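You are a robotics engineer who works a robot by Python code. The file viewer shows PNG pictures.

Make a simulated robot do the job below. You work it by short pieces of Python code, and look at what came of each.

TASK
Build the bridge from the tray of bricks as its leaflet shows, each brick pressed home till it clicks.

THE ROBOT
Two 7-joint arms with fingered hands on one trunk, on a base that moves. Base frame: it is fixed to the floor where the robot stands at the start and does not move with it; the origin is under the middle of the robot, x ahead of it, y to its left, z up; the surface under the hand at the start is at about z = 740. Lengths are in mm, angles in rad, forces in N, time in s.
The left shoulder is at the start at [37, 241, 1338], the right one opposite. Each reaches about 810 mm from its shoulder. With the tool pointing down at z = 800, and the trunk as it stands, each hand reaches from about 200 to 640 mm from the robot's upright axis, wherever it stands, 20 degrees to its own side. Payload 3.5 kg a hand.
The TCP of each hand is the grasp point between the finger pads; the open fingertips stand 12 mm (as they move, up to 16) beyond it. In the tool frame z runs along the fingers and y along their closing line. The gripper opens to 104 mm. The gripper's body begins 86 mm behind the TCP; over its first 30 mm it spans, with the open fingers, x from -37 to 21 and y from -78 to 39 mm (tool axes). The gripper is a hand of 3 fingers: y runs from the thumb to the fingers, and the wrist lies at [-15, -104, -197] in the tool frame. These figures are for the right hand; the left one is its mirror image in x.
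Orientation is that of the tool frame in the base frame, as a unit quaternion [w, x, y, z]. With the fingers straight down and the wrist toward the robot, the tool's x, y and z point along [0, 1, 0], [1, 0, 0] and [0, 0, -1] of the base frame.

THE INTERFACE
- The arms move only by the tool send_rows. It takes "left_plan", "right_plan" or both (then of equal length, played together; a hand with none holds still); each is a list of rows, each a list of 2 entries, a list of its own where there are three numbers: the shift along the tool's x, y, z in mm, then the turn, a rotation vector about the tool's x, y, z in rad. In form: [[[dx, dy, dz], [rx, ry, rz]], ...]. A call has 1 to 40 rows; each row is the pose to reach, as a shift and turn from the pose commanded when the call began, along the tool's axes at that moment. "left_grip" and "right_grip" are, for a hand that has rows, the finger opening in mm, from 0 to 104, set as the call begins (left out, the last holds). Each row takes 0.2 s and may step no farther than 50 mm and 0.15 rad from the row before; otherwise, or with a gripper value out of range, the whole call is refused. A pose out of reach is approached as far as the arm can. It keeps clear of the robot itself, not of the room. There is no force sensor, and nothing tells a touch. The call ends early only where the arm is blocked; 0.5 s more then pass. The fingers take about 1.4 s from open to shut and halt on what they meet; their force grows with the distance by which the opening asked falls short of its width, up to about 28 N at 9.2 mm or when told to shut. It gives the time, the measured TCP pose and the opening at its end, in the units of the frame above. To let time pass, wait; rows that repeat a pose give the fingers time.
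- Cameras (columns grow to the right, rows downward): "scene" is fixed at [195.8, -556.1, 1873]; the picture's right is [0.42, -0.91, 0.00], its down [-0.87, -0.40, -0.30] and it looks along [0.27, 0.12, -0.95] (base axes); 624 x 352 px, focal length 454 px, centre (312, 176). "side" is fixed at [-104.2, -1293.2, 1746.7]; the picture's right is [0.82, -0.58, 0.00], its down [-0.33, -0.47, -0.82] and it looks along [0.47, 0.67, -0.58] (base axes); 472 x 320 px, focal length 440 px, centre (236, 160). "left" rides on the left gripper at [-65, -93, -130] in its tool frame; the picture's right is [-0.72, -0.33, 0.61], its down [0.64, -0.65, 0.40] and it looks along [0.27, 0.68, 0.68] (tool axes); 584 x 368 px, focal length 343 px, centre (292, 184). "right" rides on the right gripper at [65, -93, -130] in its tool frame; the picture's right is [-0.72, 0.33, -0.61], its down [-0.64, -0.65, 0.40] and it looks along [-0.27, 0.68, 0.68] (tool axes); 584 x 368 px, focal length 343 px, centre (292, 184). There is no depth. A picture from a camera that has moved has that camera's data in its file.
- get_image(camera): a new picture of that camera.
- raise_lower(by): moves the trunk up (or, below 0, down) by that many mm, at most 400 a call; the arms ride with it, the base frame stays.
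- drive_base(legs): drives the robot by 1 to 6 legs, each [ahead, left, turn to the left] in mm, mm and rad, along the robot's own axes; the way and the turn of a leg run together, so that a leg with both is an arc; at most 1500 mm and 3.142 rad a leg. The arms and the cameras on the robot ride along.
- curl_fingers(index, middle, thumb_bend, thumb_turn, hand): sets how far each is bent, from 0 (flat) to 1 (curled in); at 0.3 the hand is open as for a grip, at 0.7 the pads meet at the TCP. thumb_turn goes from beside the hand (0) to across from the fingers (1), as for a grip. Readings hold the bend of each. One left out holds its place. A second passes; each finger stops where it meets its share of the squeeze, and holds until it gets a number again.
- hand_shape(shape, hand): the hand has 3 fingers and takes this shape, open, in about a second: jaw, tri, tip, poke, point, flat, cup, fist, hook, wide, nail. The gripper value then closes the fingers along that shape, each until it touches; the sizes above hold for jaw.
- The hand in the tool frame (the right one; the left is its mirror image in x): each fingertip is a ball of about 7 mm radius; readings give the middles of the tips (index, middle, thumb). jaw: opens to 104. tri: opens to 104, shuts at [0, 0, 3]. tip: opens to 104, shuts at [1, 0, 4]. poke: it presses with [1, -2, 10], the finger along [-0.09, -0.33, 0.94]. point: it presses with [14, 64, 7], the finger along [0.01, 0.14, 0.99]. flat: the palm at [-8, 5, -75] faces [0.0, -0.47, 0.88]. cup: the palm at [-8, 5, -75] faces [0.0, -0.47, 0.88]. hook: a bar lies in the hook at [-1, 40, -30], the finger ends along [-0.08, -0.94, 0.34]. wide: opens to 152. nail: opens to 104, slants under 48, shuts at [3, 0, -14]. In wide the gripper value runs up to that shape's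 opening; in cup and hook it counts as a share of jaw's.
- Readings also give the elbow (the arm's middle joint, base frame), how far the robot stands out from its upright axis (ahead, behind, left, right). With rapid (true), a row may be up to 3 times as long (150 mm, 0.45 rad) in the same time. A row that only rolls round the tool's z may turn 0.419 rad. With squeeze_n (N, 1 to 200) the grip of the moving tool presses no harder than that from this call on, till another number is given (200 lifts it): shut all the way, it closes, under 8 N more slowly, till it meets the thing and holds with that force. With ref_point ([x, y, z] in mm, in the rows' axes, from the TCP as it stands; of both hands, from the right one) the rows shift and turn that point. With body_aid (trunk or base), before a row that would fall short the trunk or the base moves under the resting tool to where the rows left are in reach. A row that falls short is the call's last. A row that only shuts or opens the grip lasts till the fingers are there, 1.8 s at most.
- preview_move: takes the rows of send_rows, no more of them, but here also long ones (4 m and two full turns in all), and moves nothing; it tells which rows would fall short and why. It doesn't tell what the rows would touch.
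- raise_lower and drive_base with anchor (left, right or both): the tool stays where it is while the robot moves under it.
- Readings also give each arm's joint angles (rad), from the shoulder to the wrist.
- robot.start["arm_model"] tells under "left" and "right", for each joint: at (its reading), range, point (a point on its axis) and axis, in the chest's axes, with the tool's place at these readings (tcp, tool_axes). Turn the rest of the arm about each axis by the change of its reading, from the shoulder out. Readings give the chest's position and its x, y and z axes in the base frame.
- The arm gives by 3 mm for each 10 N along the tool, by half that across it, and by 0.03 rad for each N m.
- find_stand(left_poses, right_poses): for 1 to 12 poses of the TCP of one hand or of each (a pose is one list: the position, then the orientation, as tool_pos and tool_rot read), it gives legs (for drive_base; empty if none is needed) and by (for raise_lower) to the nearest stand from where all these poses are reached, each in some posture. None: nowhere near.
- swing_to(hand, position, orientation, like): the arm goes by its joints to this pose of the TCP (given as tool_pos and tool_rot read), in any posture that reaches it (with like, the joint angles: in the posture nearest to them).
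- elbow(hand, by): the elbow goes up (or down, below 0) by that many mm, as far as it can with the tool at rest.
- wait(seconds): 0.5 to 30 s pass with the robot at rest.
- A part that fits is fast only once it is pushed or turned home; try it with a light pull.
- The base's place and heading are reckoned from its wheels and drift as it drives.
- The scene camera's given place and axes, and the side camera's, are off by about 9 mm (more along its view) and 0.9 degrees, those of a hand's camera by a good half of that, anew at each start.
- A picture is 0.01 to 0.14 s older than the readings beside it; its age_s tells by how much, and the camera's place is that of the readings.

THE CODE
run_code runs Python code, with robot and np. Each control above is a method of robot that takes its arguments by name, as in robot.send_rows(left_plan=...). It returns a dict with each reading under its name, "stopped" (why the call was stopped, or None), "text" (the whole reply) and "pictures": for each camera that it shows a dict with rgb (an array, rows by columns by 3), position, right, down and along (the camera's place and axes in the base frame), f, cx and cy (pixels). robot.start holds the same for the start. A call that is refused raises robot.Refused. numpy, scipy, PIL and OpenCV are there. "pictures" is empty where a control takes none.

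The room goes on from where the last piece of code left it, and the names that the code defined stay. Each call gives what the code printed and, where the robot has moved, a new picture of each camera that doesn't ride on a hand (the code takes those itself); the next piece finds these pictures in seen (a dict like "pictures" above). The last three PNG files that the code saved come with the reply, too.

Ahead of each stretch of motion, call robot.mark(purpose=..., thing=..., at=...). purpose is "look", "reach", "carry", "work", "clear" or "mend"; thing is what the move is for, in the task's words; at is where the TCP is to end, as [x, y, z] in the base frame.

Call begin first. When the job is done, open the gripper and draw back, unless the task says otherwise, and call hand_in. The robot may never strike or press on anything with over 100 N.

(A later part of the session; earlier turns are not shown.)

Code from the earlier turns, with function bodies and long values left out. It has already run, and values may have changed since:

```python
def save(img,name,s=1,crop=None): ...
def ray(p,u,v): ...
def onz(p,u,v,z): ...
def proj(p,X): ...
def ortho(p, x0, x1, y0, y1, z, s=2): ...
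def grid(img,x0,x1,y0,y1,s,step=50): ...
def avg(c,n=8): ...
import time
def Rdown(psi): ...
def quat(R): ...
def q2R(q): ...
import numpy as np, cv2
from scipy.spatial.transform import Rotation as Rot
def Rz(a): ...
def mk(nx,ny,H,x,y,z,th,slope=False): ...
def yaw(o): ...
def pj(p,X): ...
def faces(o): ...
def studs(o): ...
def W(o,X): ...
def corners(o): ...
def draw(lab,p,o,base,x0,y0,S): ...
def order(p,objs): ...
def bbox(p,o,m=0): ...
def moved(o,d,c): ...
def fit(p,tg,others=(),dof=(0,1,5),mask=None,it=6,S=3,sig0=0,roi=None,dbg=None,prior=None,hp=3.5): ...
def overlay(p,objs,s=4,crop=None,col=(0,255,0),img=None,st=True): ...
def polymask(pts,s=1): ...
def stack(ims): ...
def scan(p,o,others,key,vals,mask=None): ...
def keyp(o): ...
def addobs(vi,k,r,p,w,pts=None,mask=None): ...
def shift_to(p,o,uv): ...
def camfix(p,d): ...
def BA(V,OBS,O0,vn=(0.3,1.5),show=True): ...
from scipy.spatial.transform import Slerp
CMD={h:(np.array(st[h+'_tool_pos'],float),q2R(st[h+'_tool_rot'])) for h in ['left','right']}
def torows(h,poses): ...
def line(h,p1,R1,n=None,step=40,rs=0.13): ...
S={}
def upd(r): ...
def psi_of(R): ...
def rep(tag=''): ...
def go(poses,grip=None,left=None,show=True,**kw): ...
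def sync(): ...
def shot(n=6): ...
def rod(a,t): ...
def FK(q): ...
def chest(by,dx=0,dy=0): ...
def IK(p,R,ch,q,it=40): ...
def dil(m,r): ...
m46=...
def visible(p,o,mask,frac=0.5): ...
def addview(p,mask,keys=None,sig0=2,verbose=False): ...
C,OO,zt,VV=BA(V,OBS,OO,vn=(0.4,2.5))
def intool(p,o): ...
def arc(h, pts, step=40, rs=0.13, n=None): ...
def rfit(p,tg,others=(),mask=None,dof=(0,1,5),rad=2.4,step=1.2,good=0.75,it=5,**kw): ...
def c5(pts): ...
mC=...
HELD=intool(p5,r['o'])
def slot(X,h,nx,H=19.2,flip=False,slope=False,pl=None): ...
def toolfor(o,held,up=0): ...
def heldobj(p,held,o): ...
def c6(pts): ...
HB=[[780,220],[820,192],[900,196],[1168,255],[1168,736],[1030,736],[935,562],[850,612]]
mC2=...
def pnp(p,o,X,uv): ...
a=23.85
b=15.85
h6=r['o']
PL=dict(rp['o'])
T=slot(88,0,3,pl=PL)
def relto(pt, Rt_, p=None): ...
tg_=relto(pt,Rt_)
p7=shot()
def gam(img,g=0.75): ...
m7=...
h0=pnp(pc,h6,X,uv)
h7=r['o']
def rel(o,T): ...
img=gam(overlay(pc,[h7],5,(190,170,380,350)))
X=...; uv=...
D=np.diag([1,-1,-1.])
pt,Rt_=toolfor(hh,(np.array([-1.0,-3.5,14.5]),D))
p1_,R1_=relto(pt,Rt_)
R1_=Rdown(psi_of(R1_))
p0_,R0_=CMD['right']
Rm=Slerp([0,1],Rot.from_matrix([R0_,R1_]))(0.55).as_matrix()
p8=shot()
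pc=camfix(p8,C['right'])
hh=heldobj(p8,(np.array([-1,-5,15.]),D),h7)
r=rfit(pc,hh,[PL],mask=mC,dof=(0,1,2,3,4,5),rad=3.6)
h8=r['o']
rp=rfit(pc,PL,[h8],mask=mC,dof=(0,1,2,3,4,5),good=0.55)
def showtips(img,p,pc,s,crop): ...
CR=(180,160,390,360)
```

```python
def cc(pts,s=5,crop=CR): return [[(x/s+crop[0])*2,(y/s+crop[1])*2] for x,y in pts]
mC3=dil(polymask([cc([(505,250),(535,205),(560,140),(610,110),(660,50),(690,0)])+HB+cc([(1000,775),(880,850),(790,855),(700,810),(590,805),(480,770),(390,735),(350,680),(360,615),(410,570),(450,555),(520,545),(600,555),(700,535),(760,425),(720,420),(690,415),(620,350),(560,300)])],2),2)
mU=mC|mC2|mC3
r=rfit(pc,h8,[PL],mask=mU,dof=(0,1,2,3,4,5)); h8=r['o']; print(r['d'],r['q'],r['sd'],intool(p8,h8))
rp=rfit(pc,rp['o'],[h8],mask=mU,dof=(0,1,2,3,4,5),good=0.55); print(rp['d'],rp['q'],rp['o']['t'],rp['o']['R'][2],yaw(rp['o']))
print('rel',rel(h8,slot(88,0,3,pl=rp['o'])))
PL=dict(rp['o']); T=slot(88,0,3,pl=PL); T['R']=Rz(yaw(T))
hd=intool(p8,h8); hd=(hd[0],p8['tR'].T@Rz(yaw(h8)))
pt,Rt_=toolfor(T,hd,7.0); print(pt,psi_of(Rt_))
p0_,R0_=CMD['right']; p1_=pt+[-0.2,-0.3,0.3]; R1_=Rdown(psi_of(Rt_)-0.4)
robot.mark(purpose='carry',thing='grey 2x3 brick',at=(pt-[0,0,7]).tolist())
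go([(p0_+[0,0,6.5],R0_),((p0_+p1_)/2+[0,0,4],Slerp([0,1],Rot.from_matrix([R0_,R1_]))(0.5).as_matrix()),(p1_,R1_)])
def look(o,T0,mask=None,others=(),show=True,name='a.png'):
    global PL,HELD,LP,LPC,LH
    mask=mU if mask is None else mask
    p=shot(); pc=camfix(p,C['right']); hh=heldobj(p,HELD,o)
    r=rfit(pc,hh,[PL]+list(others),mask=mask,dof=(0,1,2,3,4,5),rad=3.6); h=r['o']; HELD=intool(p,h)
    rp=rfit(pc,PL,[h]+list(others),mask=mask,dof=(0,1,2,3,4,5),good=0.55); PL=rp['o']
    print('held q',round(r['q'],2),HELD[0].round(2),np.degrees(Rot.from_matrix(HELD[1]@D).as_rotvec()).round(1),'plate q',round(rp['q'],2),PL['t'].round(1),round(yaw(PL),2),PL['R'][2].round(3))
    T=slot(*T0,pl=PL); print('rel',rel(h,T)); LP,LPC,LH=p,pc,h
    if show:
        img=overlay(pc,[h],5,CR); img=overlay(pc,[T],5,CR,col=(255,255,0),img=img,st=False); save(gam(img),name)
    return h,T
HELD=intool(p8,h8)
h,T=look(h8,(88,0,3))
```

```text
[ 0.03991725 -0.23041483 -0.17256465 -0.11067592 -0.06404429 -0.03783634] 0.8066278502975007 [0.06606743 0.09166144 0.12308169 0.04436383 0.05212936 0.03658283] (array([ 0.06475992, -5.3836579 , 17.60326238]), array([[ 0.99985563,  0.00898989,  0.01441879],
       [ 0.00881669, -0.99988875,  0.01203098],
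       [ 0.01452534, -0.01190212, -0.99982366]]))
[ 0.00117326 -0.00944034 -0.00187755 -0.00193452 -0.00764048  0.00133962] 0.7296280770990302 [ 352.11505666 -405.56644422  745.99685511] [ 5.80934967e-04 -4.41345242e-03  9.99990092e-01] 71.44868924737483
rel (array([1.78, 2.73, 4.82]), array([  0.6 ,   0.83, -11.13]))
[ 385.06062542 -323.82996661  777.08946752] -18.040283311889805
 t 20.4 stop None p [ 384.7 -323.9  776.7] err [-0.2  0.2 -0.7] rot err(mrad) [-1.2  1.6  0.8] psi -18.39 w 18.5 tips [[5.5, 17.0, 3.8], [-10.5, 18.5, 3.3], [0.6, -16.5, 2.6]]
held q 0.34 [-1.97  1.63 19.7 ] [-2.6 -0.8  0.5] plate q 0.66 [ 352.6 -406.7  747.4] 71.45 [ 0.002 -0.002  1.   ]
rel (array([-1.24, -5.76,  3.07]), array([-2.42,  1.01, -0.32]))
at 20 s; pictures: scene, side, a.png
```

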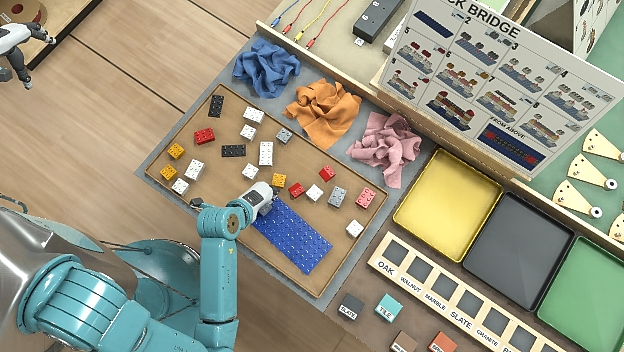

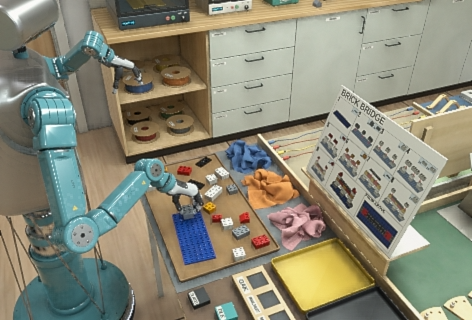

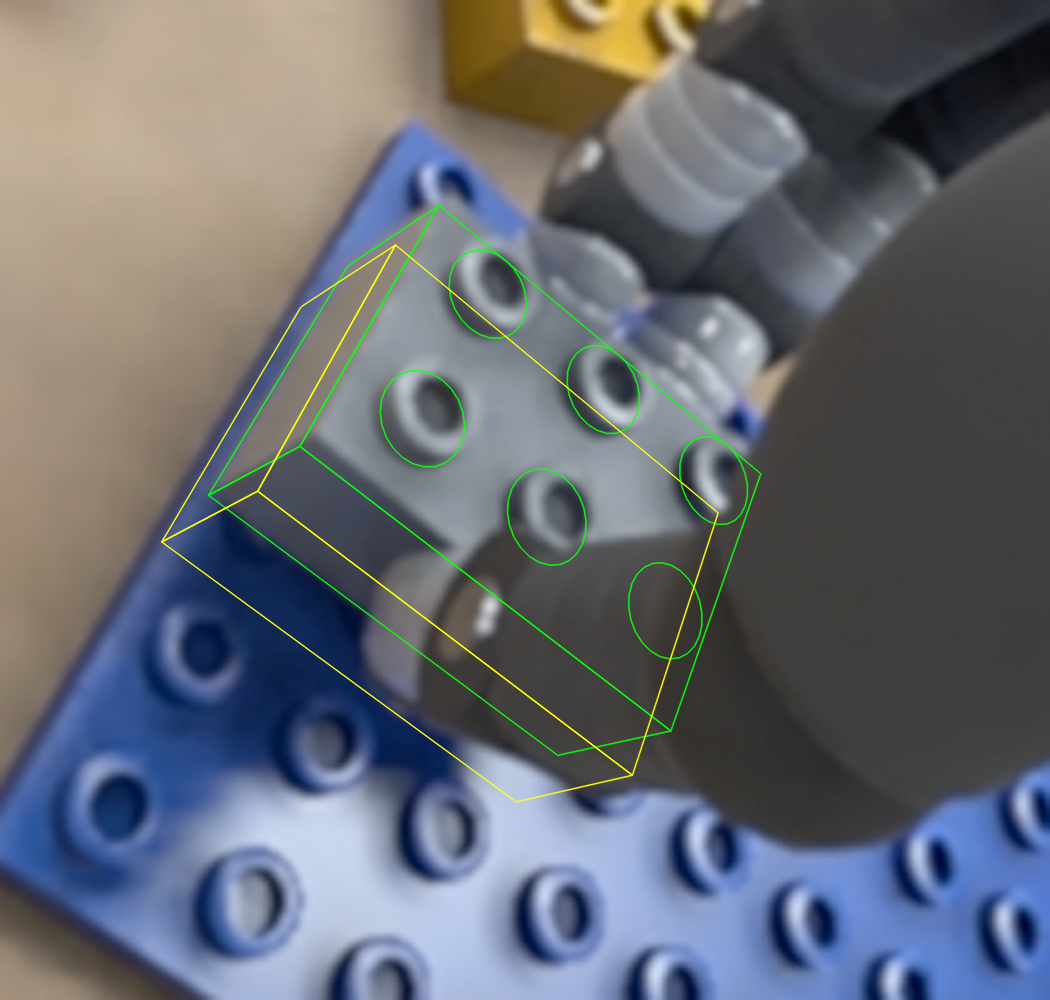

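```python
DOF6=(0,1,2,3,4,5)
def rfit(p,tg,others=(),mask=None,dof=(0,1,5),rad=3.2,step=0.8,good=0.75,it=6,top=3,rots=((0,0,0),),**kw):
    if isinstance(tg,dict): tg=[tg]
    r=fit(p,tg,others,mask=mask,dof=dof,it=it,**kw)
    if r is not None and r['q']>=good:
        if r['last']>0.1:
            d=r['d']; r=fit(p,r['objs'],others,mask=mask,dof=dof,it=4,**kw); r['d']+=d
        return r
    c=np.mean([o['t']+o['R'][:,2]*o['H'] for o in tg],0); best=[]
    if 2 in dof:
        v=c-p['position']; v/=np.linalg.norm(v); e1=np.cross(v,[0,0,1.]); e1/=np.linalg.norm(e1); e2=np.cross(v,e1)
    else: e1,e2=np.eye(3)[:2]
    for w in rots:
      for dx in np.arange(-rad,rad+.01,step):
        for dy in np.arange(-rad,rad+.01,step):
            d=np.r_[e1*dx+e2*dy,np.radians(w)*20]
            T=[moved(o,d,c) for o in tg]; e=fit(p,T,others,mask=mask,it=0,S=2,roi=kw.get('roi'))
            if e is not None: best.append((e['q'],d,T))
    best.sort(key=lambda a:-a[0]); done=[]
    for q,d,T in best:
        if any(np.linalg.norm(d-e)<1.3 for e in done): continue
        done.append(d); r2=fit(p,T,others,mask=mask,dof=dof,it=it+3,**kw)
        if r2 is not None:
            r2['d']+=d
            if r is None or r2['q']>r['q']: r=r2
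        if len(done)>=top or (r is not None and r['q']>=good): break
    return r
HELD=intool(p8,h8); t0=time.time()
h,T=look(h8,(88,0,3)); print(time.time()-t0, S['right_bend'])
```

```text
held q 0.85 [-0.24 -2.06 13.6 ] [ 0.4 -0.7  1.1] plate q 0.66 [ 352.6 -406.8  747.3] 71.44 [ 0.001 -0.002  1.   ]
rel (array([ 0.53, -2.04,  9.25]), array([ 0.56,  0.85, -0.98]))
14.551056861877441 [0.62, 0.62, 0.64, 1.0]
at 20 s; pictures: a.png
```

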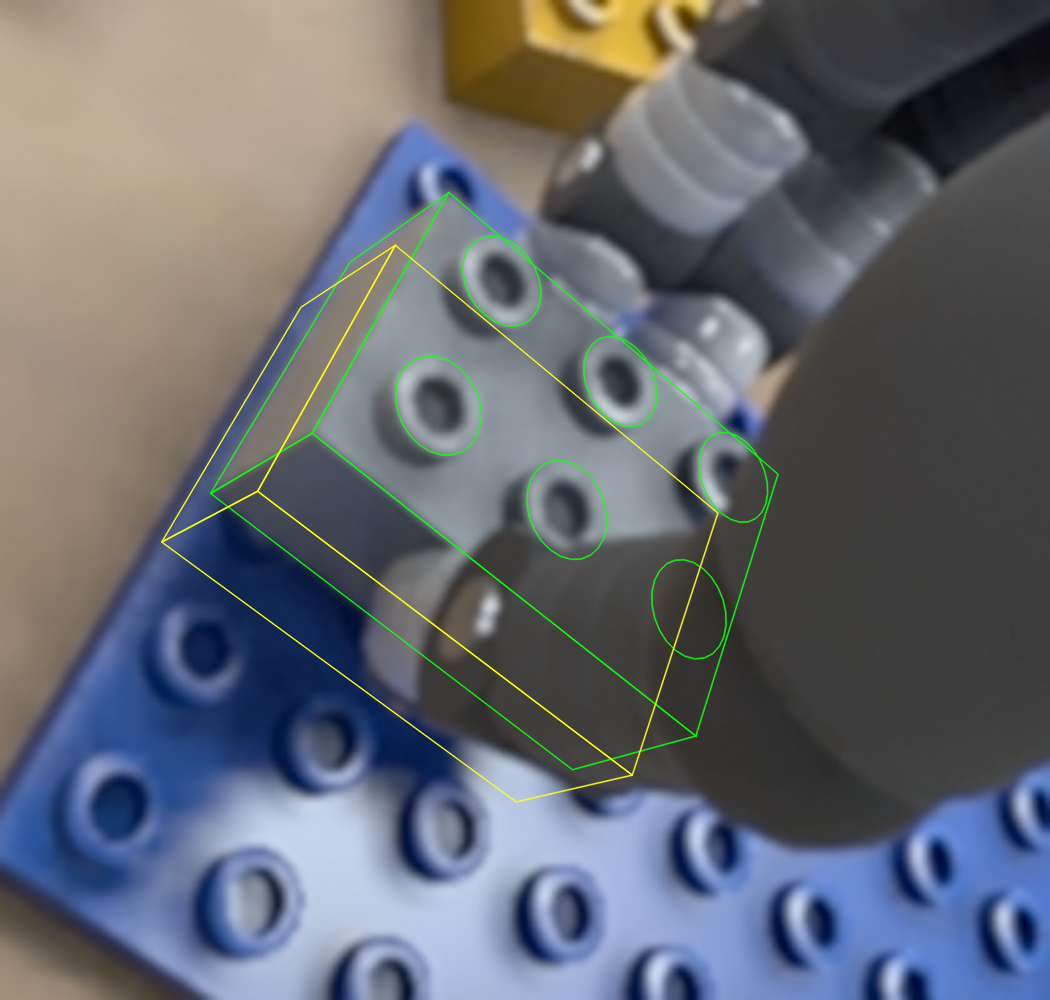

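```python
def aligned(h,T,up,tilt=False):
    # command pose that takes the held brick h to the slot T, 'up' mm above its seat
    p0,R0=CMD['right']
    w=Rot.from_matrix(T['R']@h['R'].T).as_rotvec()
    if not tilt: w[:2]=0
    dR=Rot.from_rotvec(w).as_matrix()
    return p0+(T['t']+T['R'][:,2]*up+dR@(S['p']-h['t'])-S['p']),dR@R0
robot.mark(purpose='work',thing='grey 2x3 brick',at=aligned(h,T,0)[0].tolist())
go([aligned(h,T,7),aligned(h,T,4.5),aligned(h,T,2.5),aligned(h,T,1)])
h,T=look(h8,(88,0,3)); print(S['right_bend'])
```

```text
t 21.5 stop None p [ 383.5 -323.3  770.7] err [0.7 0.6 1.6] rot err(mrad) [-2. -4.  1.] psi -17.41 w 19.3 tips [[6.1, 18.3, 4.3], [-10.5, 18.5, 3.3], [0.5, -18.6, 3.8]]
held q 0.86 [ 0.05 -1.2  14.  ] [-0.  -0.   1.7] plate q 0.66 [ 353.7 -406.1  746.7] 71.01 [ 0.001 -0.001  1.   ]
rel (array([ 0.04, -0.09,  3.52]), array([-0.2 ,  0.12, -0.12]))
[0.61, 0.61, 0.63, 1.0]
at 22 s; pictures: scene, side, a.png
```

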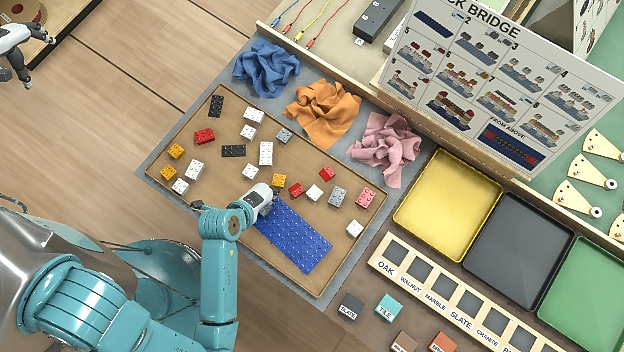

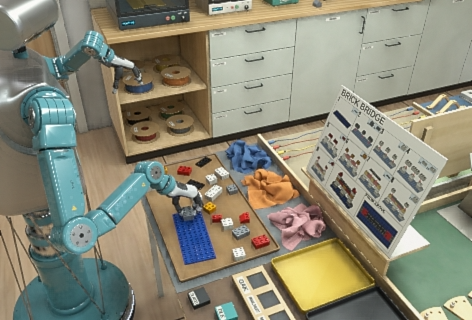

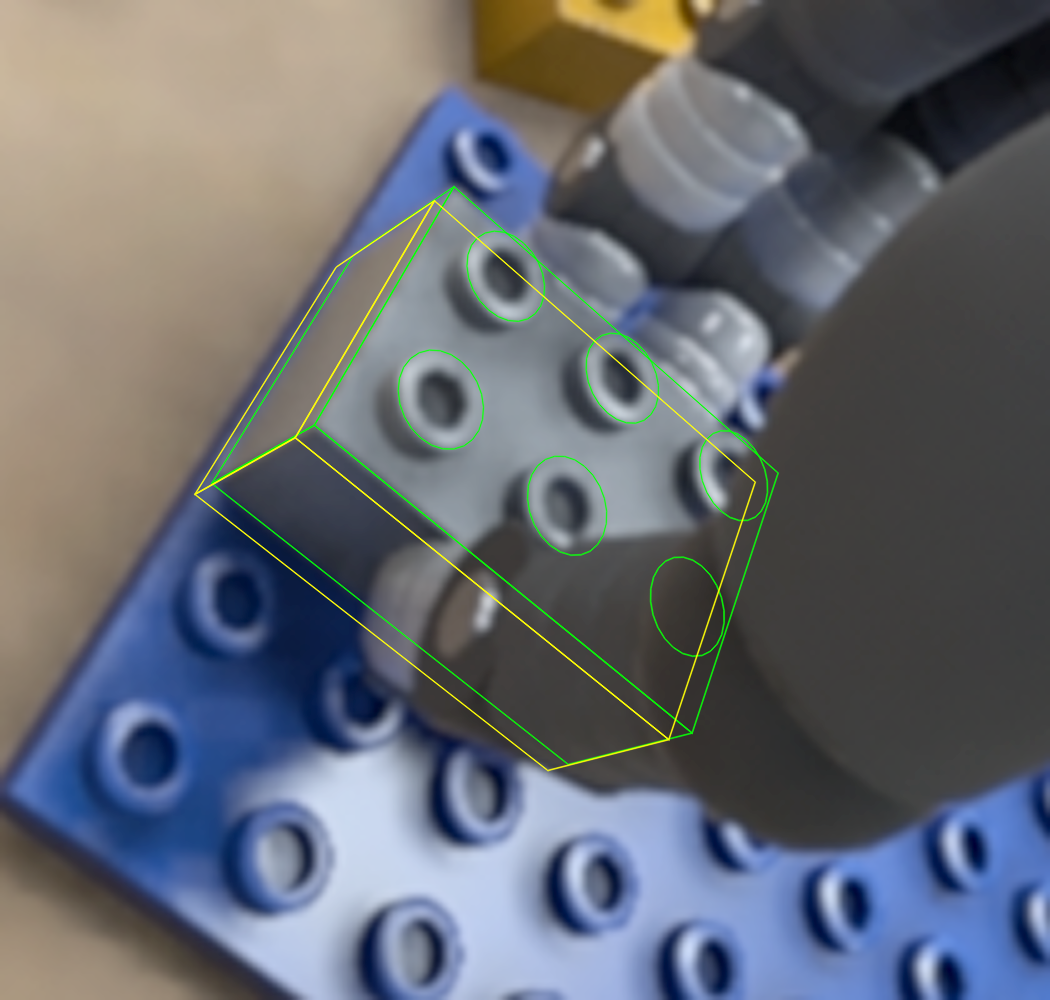

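```python
p0_,R0_=CMD['right']
robot.mark(purpose='work',thing='grey 2x3 brick',at=(p0_+[0,0,26]).tolist())
go([(p0_+[0,0,2],R0_),(p0_+[0,0,4],R0_),(p0_+[0,0,15],R0_),(p0_+[0,0,27],R0_)],grip=40)
HELD=(S['R'].T@(h['t']-S['p']),S['R'].T@h['R'])
h,T=look(h8,(88,0,3),mask=m7|m46); print(S['right_bend'])
```

```text
t 22.7 stop None p [ 381.7 -324.   796.2] err [-1.1 -0.1  0.1] rot err(mrad) [-1.2  1.6  1. ] psi -17.41 w 37.4 tips [[6.1, 26.1, 4.3], [-10.3, 26.5, 3.9], [-0.1, -28.5, 3.6]]
held q 0.83 [ 1.52  0.96 39.84] [ 0.1 -0.2  1.8] plate q 0.66 [ 354.2 -405.8  747.2] 70.86 [-0.    -0.002  1.   ]
rel (array([-0.23, -0.02,  2.78]), array([ 0.31,  0.25, -0.11]))
[0.54, 0.55, 0.55, 1.0]
at 23 s; pictures: scene, side, a.png
```

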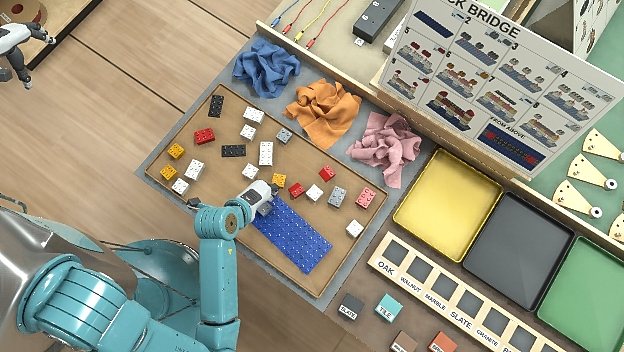

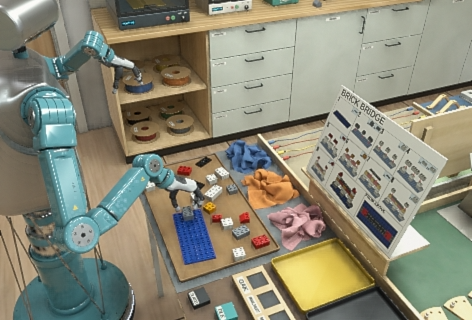

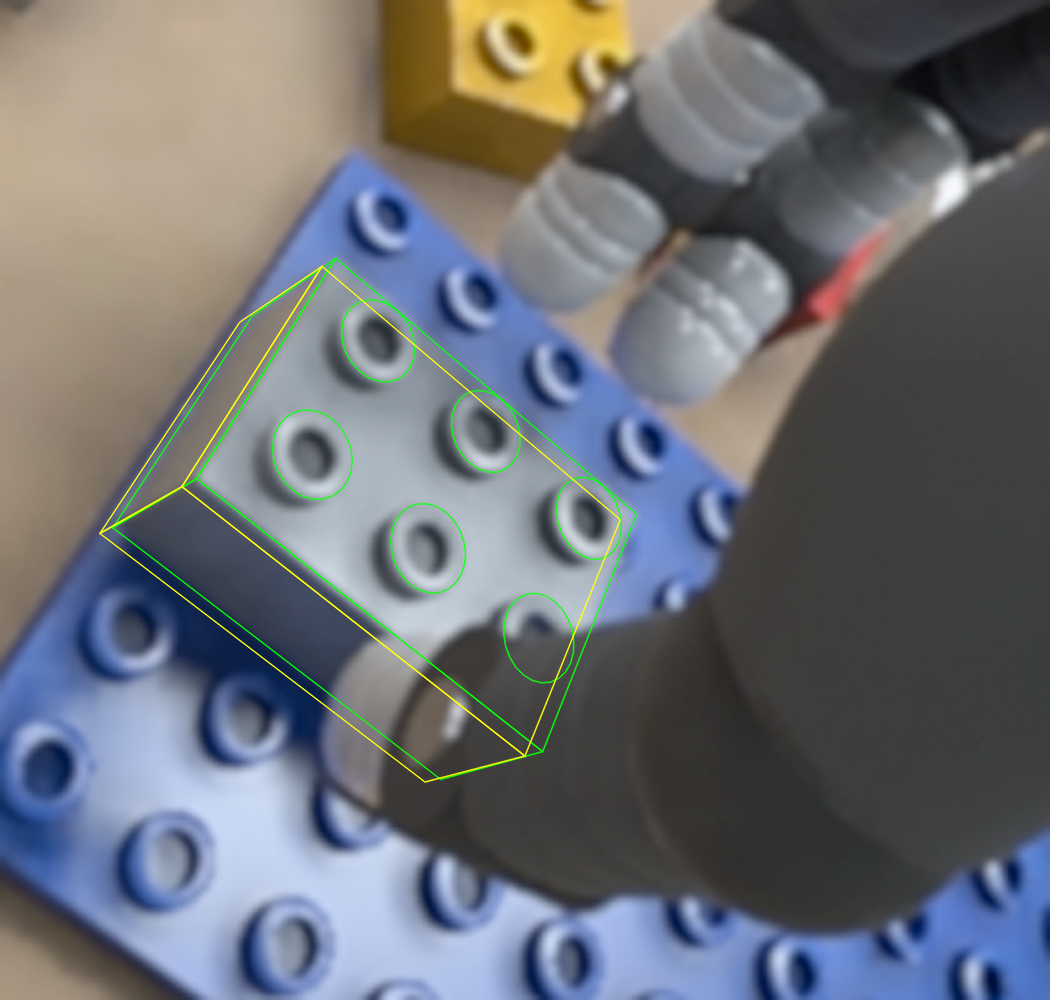

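```python
p0_,R0_=CMD['right']; pp=p0_+R0_@[2.5,2,0]
robot.mark(purpose='work',thing='grey 2x3 brick',at=(pp-[0,0,10]).tolist())
go([(p0_+R0_@[1,1,0.5],R0_),(p0_+R0_@[2,2,1],R0_),(pp-[0,0,2],R0_),(pp-[0,0,6],R0_),(pp-[0,0,10],R0_),(pp-[0,0,14],R0_)],grip=0,squeeze_n=200)
print(S['right_bend'])
p=shot(); pc=camfix(p,C['right'])
img=overlay(pc,[h],5,CR); img=overlay(pc,[T],5,CR,col=(255,255,0),img=img,st=False); save(showtips(gam(img),p,pc,5,np.array(CR)),'a.png')
```

```text
t 24.4 stop None p [ 384.9 -321.8  784.4] err [-0.5  0.4  2.3] rot err(mrad) [-4.  2.  1.] psi -17.41 w 0.0 tips [[7.9, -2.0, 3.7], [-11.2, 2.9, 2.1], [-1.4, -4.5, 0.7]]
[0.72, 0.71, 0.72, 1.0]
at 25 s; pictures: scene, side, a.png
```

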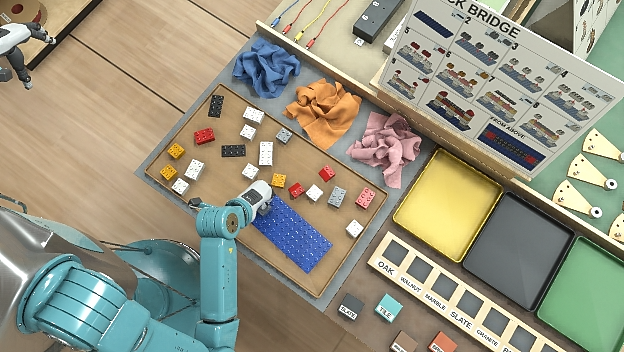

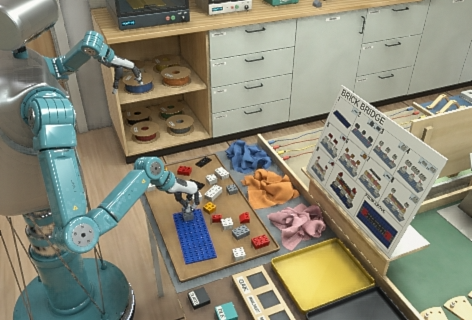

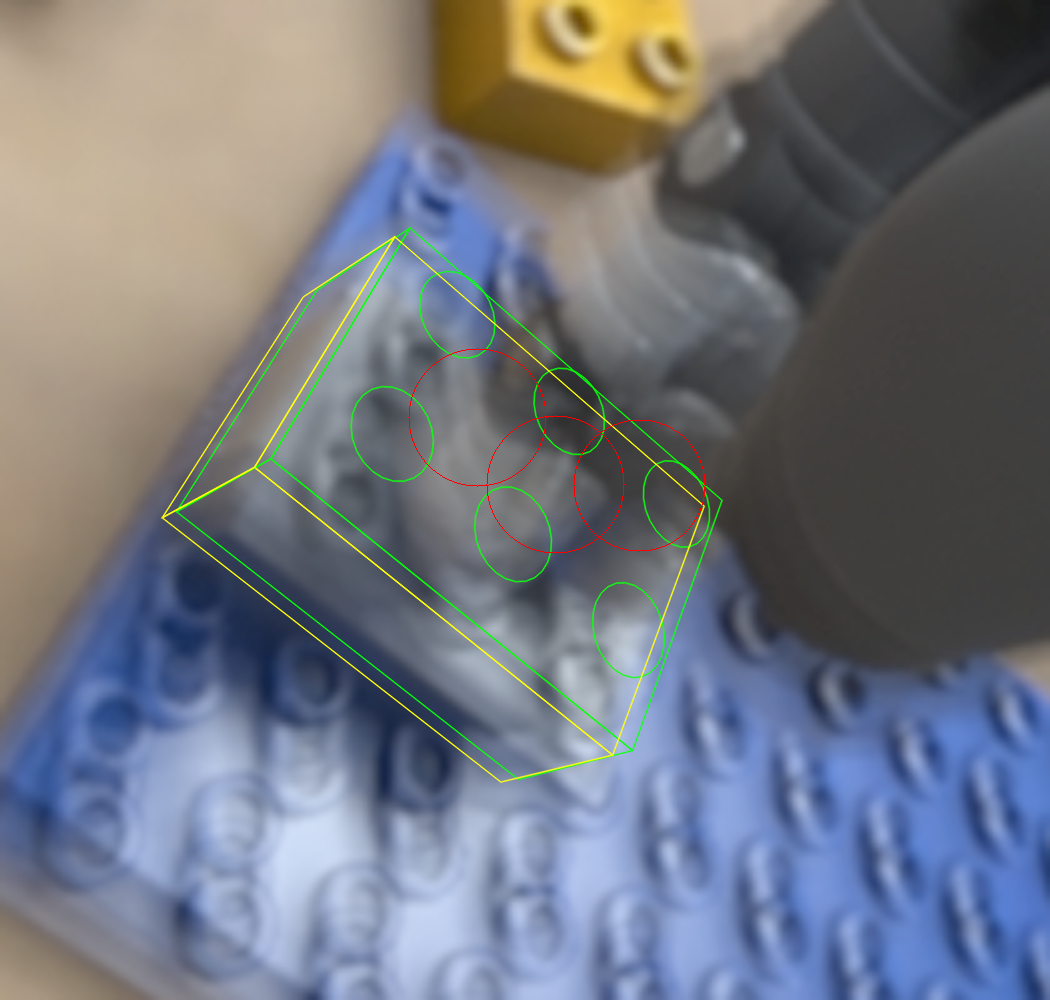

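```python
p=shot(3); pc=camfix(p,C['right']); print(p['sd'])
save(gam(overlay(pc,[h],2.5,st=False)),'a.png')
q=robot.get_image(camera='side')['pictures']['side']; save(q['rgb'],'b.png',9,(160,170,240,275))
```

```text
3.937329727122101
at 25 s; pictures: a.png, b.png
```

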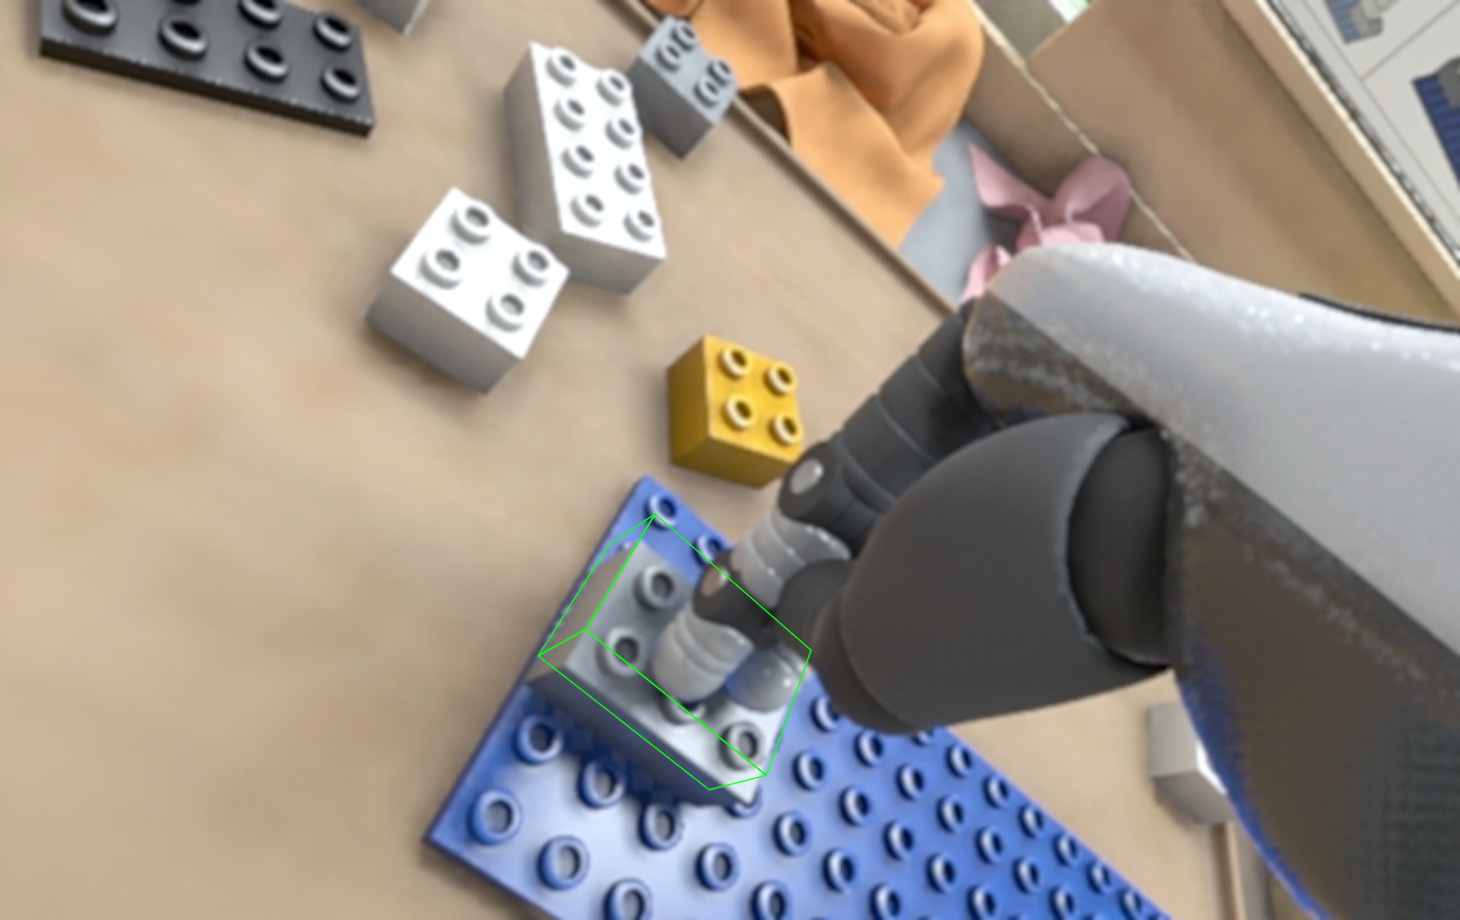

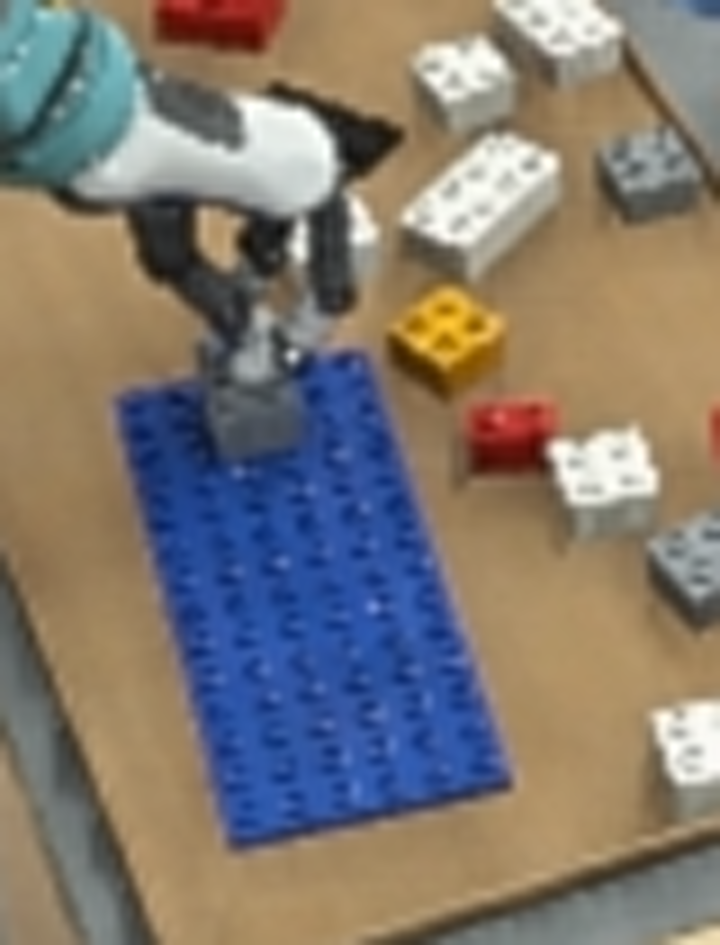

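```python
p0_,R0_=CMD['right']
robot.mark(purpose='mend',thing='grey 2x3 brick',at=(p0_+[0,0,18]).tolist())
go([(p0_+[0,0,8],R0_),(p0_+[0,0,16],R0_)])
go([(p0_+[0,0,18],R0_),(p0_+[0,0,19],R0_),(p0_+[0,0,19],R0_)],grip=14,squeeze_n=10)
print(S['right_bend'])
p=shot(4); pc=camfix(p,C['right']); print(p['sd'])
img=overlay(pc,[h],5,CR); save(showtips(gam(img),p,pc,5,np.array(CR)),'a.png')
```

```text
t 25.4 stop None p [ 384.7 -321.9  798.3] err [-0.7  0.3  0.2] rot err(mrad) [-1.2  1.6  1. ] psi -17.41 w 0.0 tips [[4.0, -13.6, -5.3], [-9.4, -7.1, -2.5], [-2.2, 19.6, -10.9]]
 t 26.2 stop None p [ 384.9 -321.1  800.9] err [-0.5  1.1 -0.2] rot err(mrad) [-1.2  1.6  1. ] psi -17.41 w 2.7 tips [[4.7, -7.5, -3.0], [-10.6, -6.1, -5.6], [-0.1, 19.8, -11.6]]
[0.75, 0.75, 0.85, 1.0]
2.9477384677113747
at 26 s; pictures: scene, side, a.png
```

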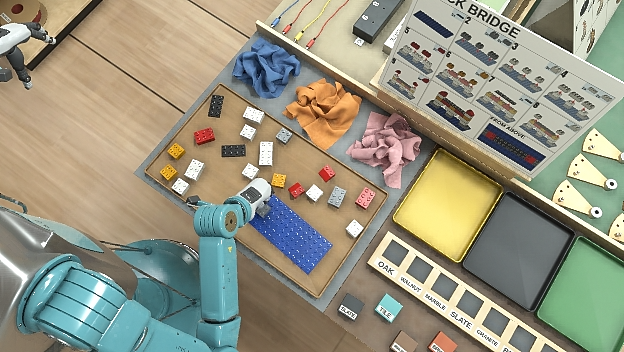

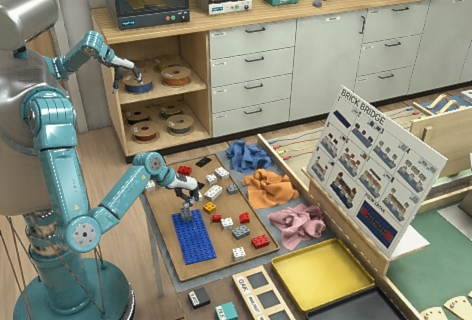

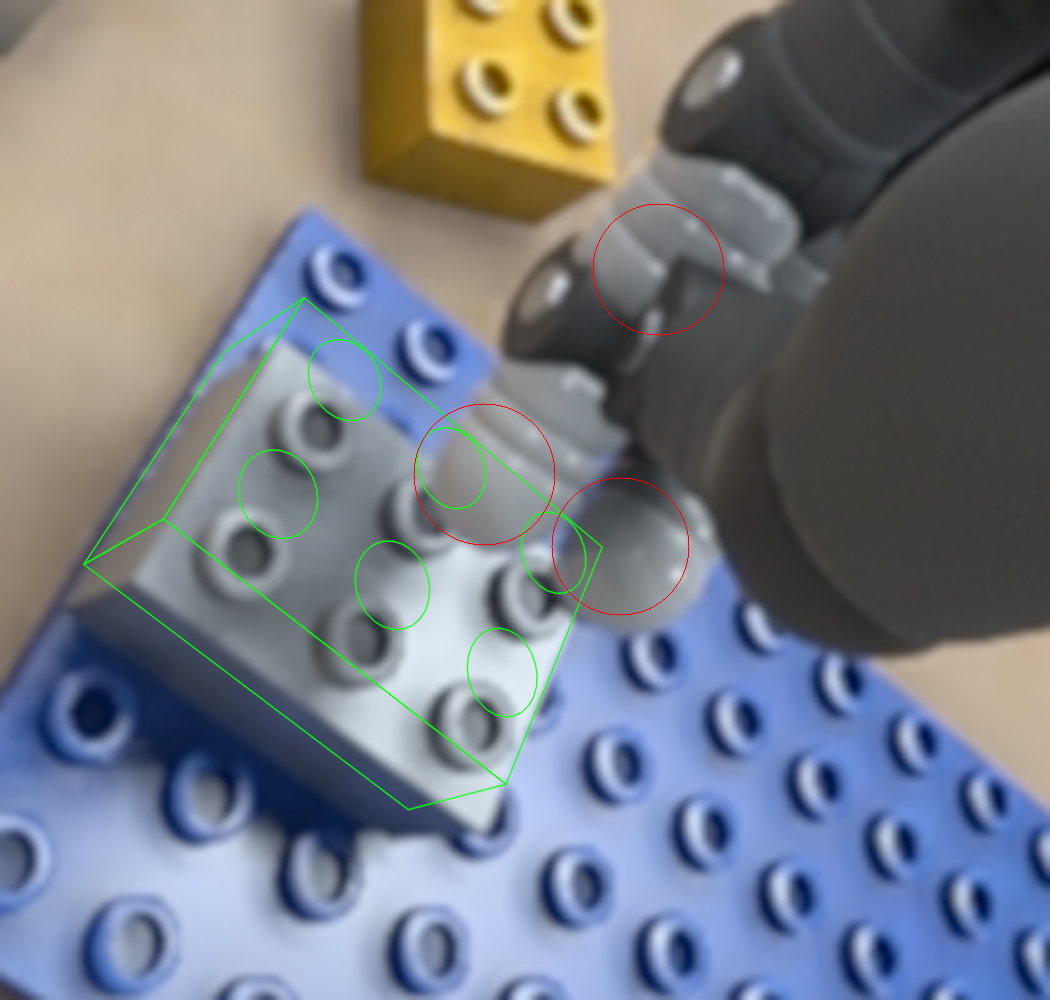

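```python
p0_,R0_=CMD['right']
go([(p0_+[0,0,4],R0_)],grip=None,show=False) if False else None
go([(p0_+[-1,0,3],R0_),(p0_+[-2,0,4],R0_),(p0_+[-3,1,4],R0_),(p0_+[-4,1,4],R0_)],grip=50)
print(S['right_bend'])
p=shot(4); pc=camfix(p,C['right']); print(p['sd'])
CR2=(150,170,360,368)
img=overlay(pc,[],5,CR2); save(showtips(gam(img),p,pc,5,np.array(CR2)),'a.png')
```

```text
t 29.7 stop None p [ 380.7 -320.4  804. ] err [-0.7  0.8 -1.1] rot err(mrad) [-1.2  1.6  1. ] psi -17.41 w 47.7 tips [[5.4, 32.7, 3.8], [-11.4, 32.1, 3.9], [-0.2, -33.2, 3.1]]
[0.51, 0.51, 0.53, 1.0]
6.084084104480011
at 30 s; pictures: scene, side, a.png
```

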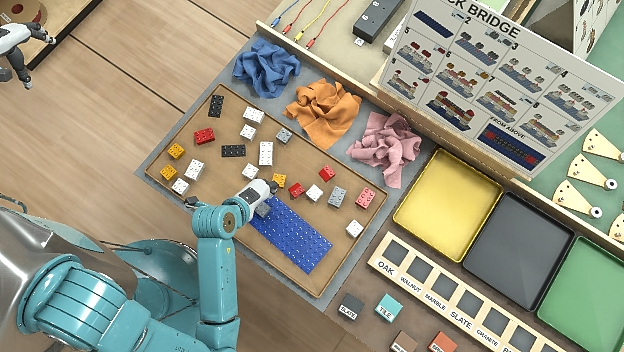

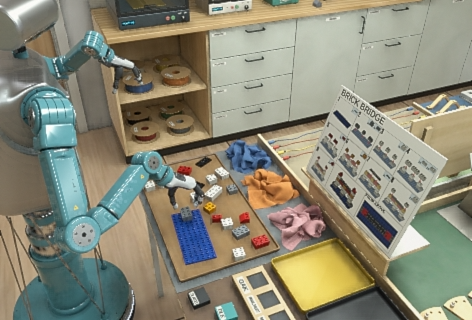

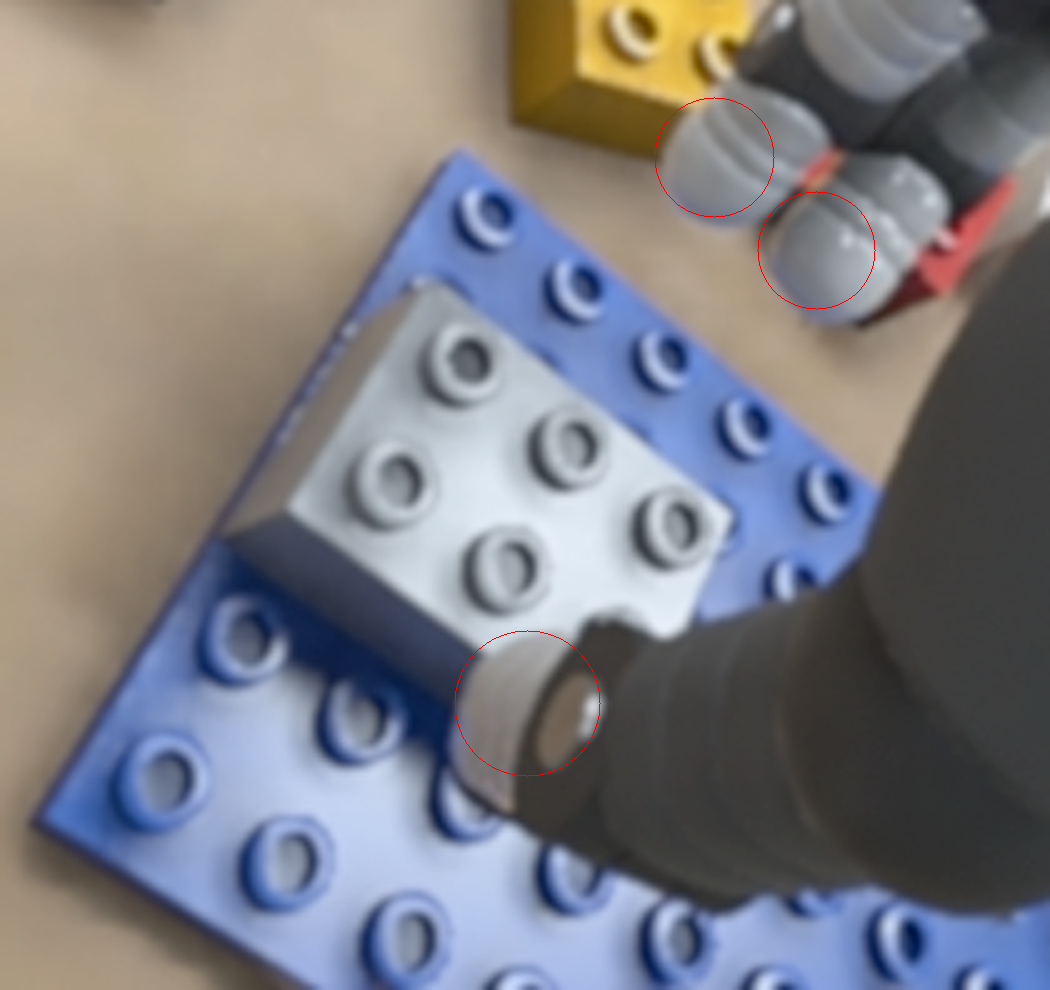

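```python
a=23.85;b=15.85
X=np.array([[a,b,19.2],[a,b,0],[a,-b,19.2],[-a,-b,19.2],[16,8,23.4],[16,-8,23.4],[0,-8,23.4],[0,8,23.4],[-16,-8,23.4]]); uv=np.array([(288,512),(222,540),(435,280),(735,512),(397,482),(466,360),(575,445),(510,567),(678,525)])/5+CR2[:2]
h0=pnp(pc,h,X,uv)
r=fit(pc,h0,[PL],mask=m46,dof=DOF6,it=8); h9=r['o']; print(r['q'],r['sd'],intool(p,h9))
rp=rfit(pc,PL,[h9],mask=m46,dof=DOF6,good=0.55); PL=rp['o']; print(rp['d'],rp['q'],PL['t'],PL['R'][2],yaw(PL))
print('rel',rel(h9,slot(88,0,3,pl=PL)))
save(gam(overlay(pc,[h9],4,CR2)),'a.png')
```

```text
pnp rms 0.3660334390485953
0.805025629297854 [0.06768744 0.08179069 0.14001114 0.04908085 0.05656277 0.03183949] (array([-3.88447066, -1.34485999, 49.24742448]), array([[ 0.99980946,  0.00532311,  0.01878053],
       [ 0.00650828, -0.99795294, -0.0636206 ],
       [ 0.01840343,  0.06373071, -0.99779743]]))
[-2.54575616 -1.06242097  0.82373861  0.06002454  0.01755631  0.6421024 ] 0.6524372247835059 [ 351.67265103 -406.84680875  748.00223065] [ 2.11509877e-03 -4.87063907e-04  9.99997645e-01] 72.69461273178828
rel (array([-0.78, -0.59,  0.17]), array([-3.56,  1.28, -0.43]))
at 30 s; pictures: a.png
```

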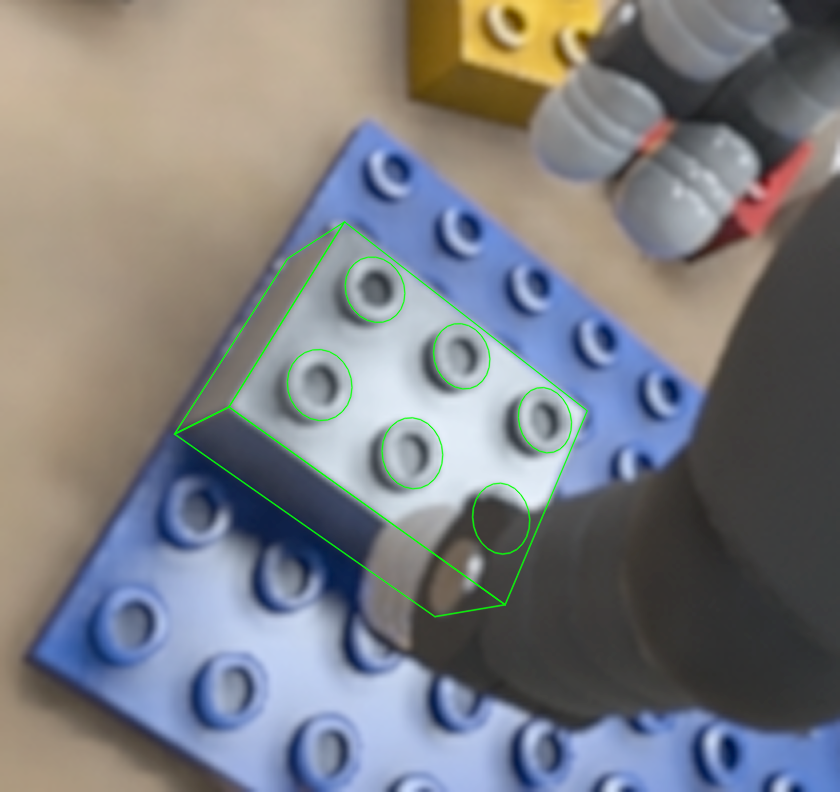

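```python
robot.mark(purpose='work',thing='grey 2x3 brick',at=(h9['t']+[0,0,32]).tolist())
r=robot.hand_shape(shape='poke',hand='right'); upd(r); rep(); print(S['right_bend'])
p=shot(4); pc=camfix(p,C['right']); pk0=p
img=overlay(pc,[h9],5,CR2); save(showtips(gam(img),p,pc,5,np.array(CR2)),'a.png')
save(gam(p['rgb']),'b.png',2)
```

```text
t 31.3 stop None p [ 380.7 -320.4  804. ] err [-0.7  0.8 -1.1] rot err(mrad) [0. 0. 1.] psi -17.41 w 0.0 tips [[1.6, 6.5, 5.0], [-8.9, -3.7, -41.8], [12.7, 1.6, -37.4]]
[0.66, 0.9, 1.0, 0.91]
at 31 s; pictures: scene, side, a.png, b.png
```

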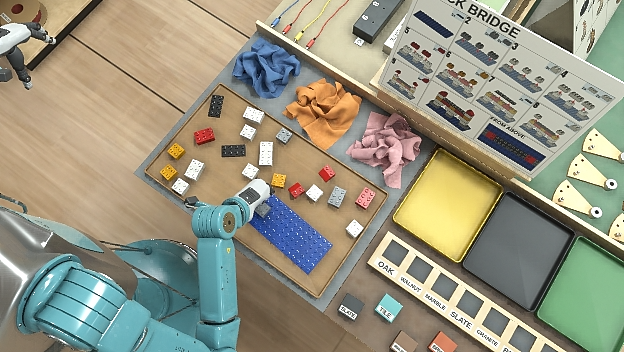

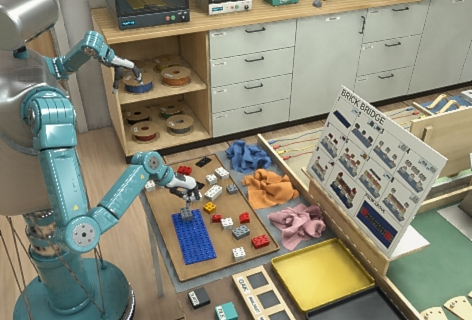

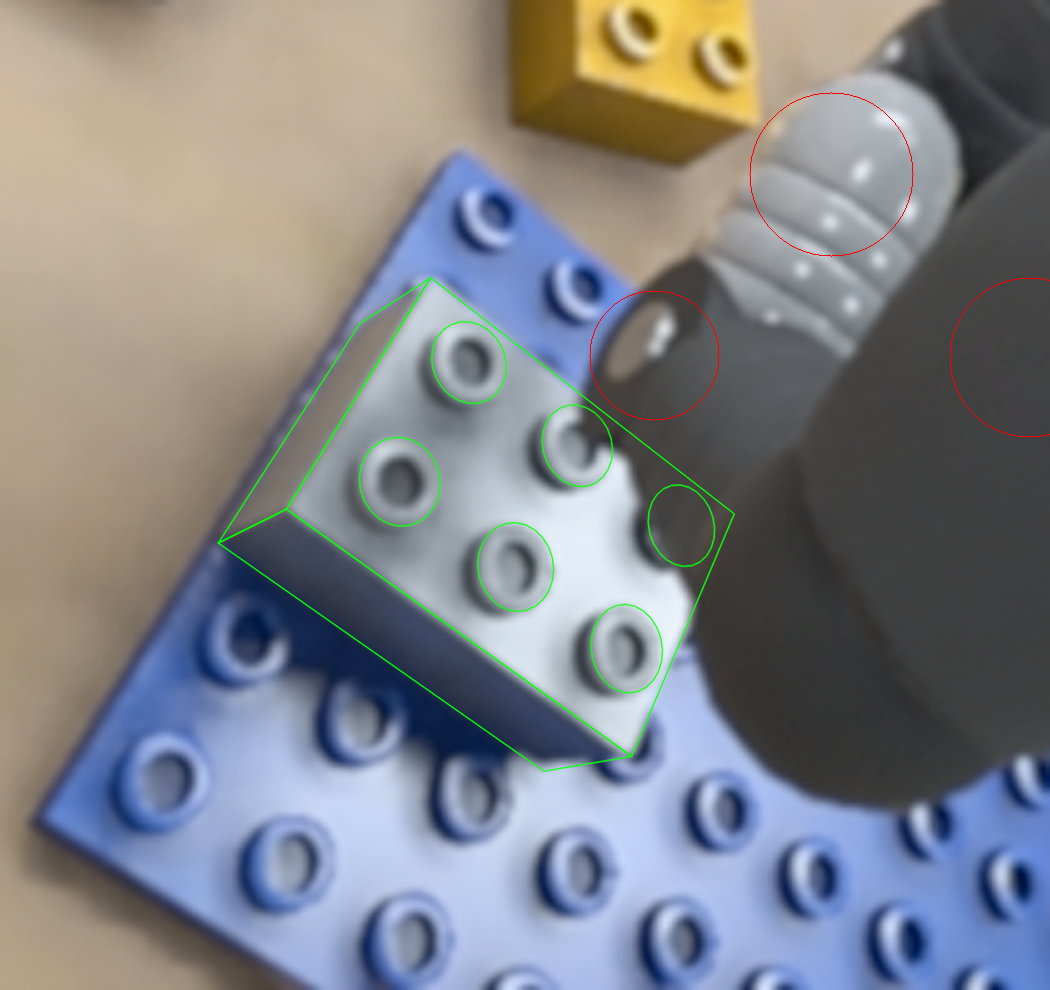

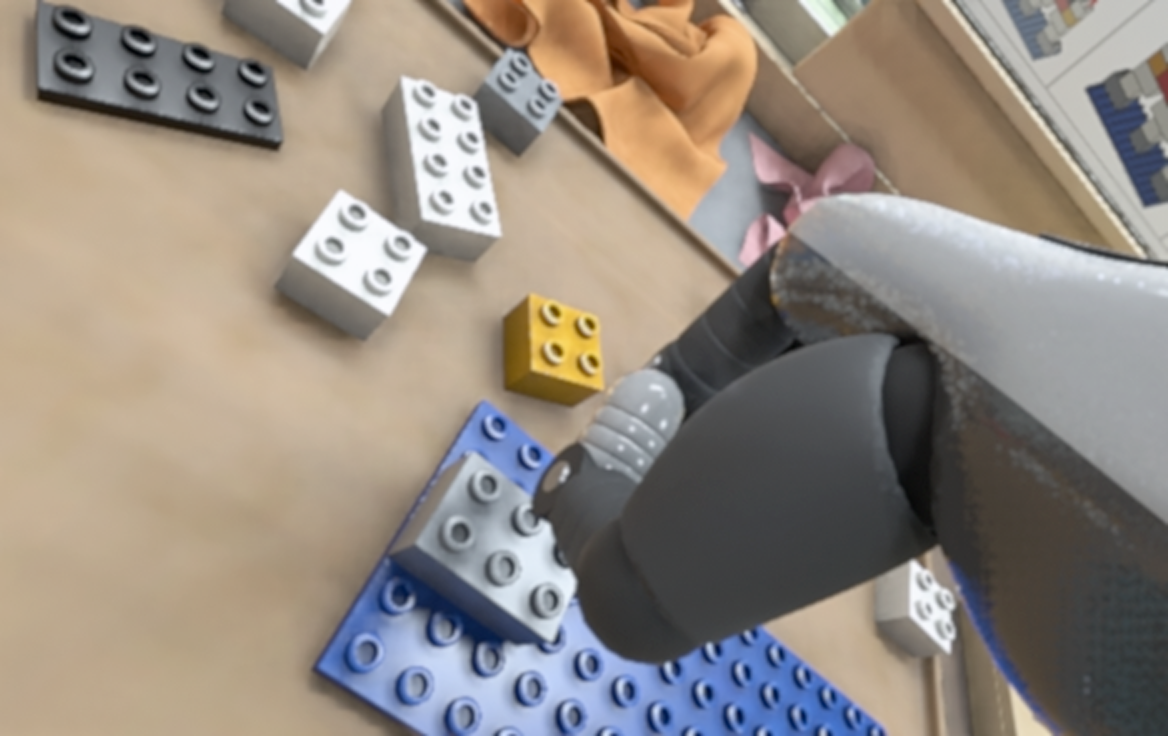

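```python
p0_,R0_=CMD['right']; pp=p0_+R0_@[-5.1,-6.5,0]
go([(pp-[0,0,8],R0_),(pp-[0,0,14],R0_),(pp-[0,0,18],R0_),(pp-[0,0,22],R0_)])
print(S['right_bend'])
mP=dil(polymask([[[530,500],[545,455],[580,440],[615,380],[650,355],[700,310],[770,245],[790,220]]+HB[1:-1]+[[760,628],[700,645],[660,665],[600,650],[575,600],[555,555],[545,525]]],2),4)
HELD=(S['R'].T@(h9['t']-S['p']),S['R'].T@h9['R'])
h,T=look(h9,(88,0,3),mask=mP)
```

```text
t 32.7 stop None p [ 372.5 -323.7  783.8] err [-1.2  0.4  0.7] rot err(mrad) [-1.6 -1.2  1. ] psi -17.41 w 0.0 tips [[2.0, -0.4, 2.6], [-8.6, -3.8, -47.1], [6.3, -3.3, -40.7]]
[0.71, 0.93, 1.0, 1.0]
held q 0.75 [ 2.93  4.06 27.73] [-3.6 -0.3  0.4] plate q 0.55 [ 351.7 -406.4  747.6] 72.67 [0.    0.001 1.   ]
rel (array([0.08, 0.65, 2.08]), array([-3.71,  0.35, -0.51]))
at 33 s; pictures: scene, side, a.png
```

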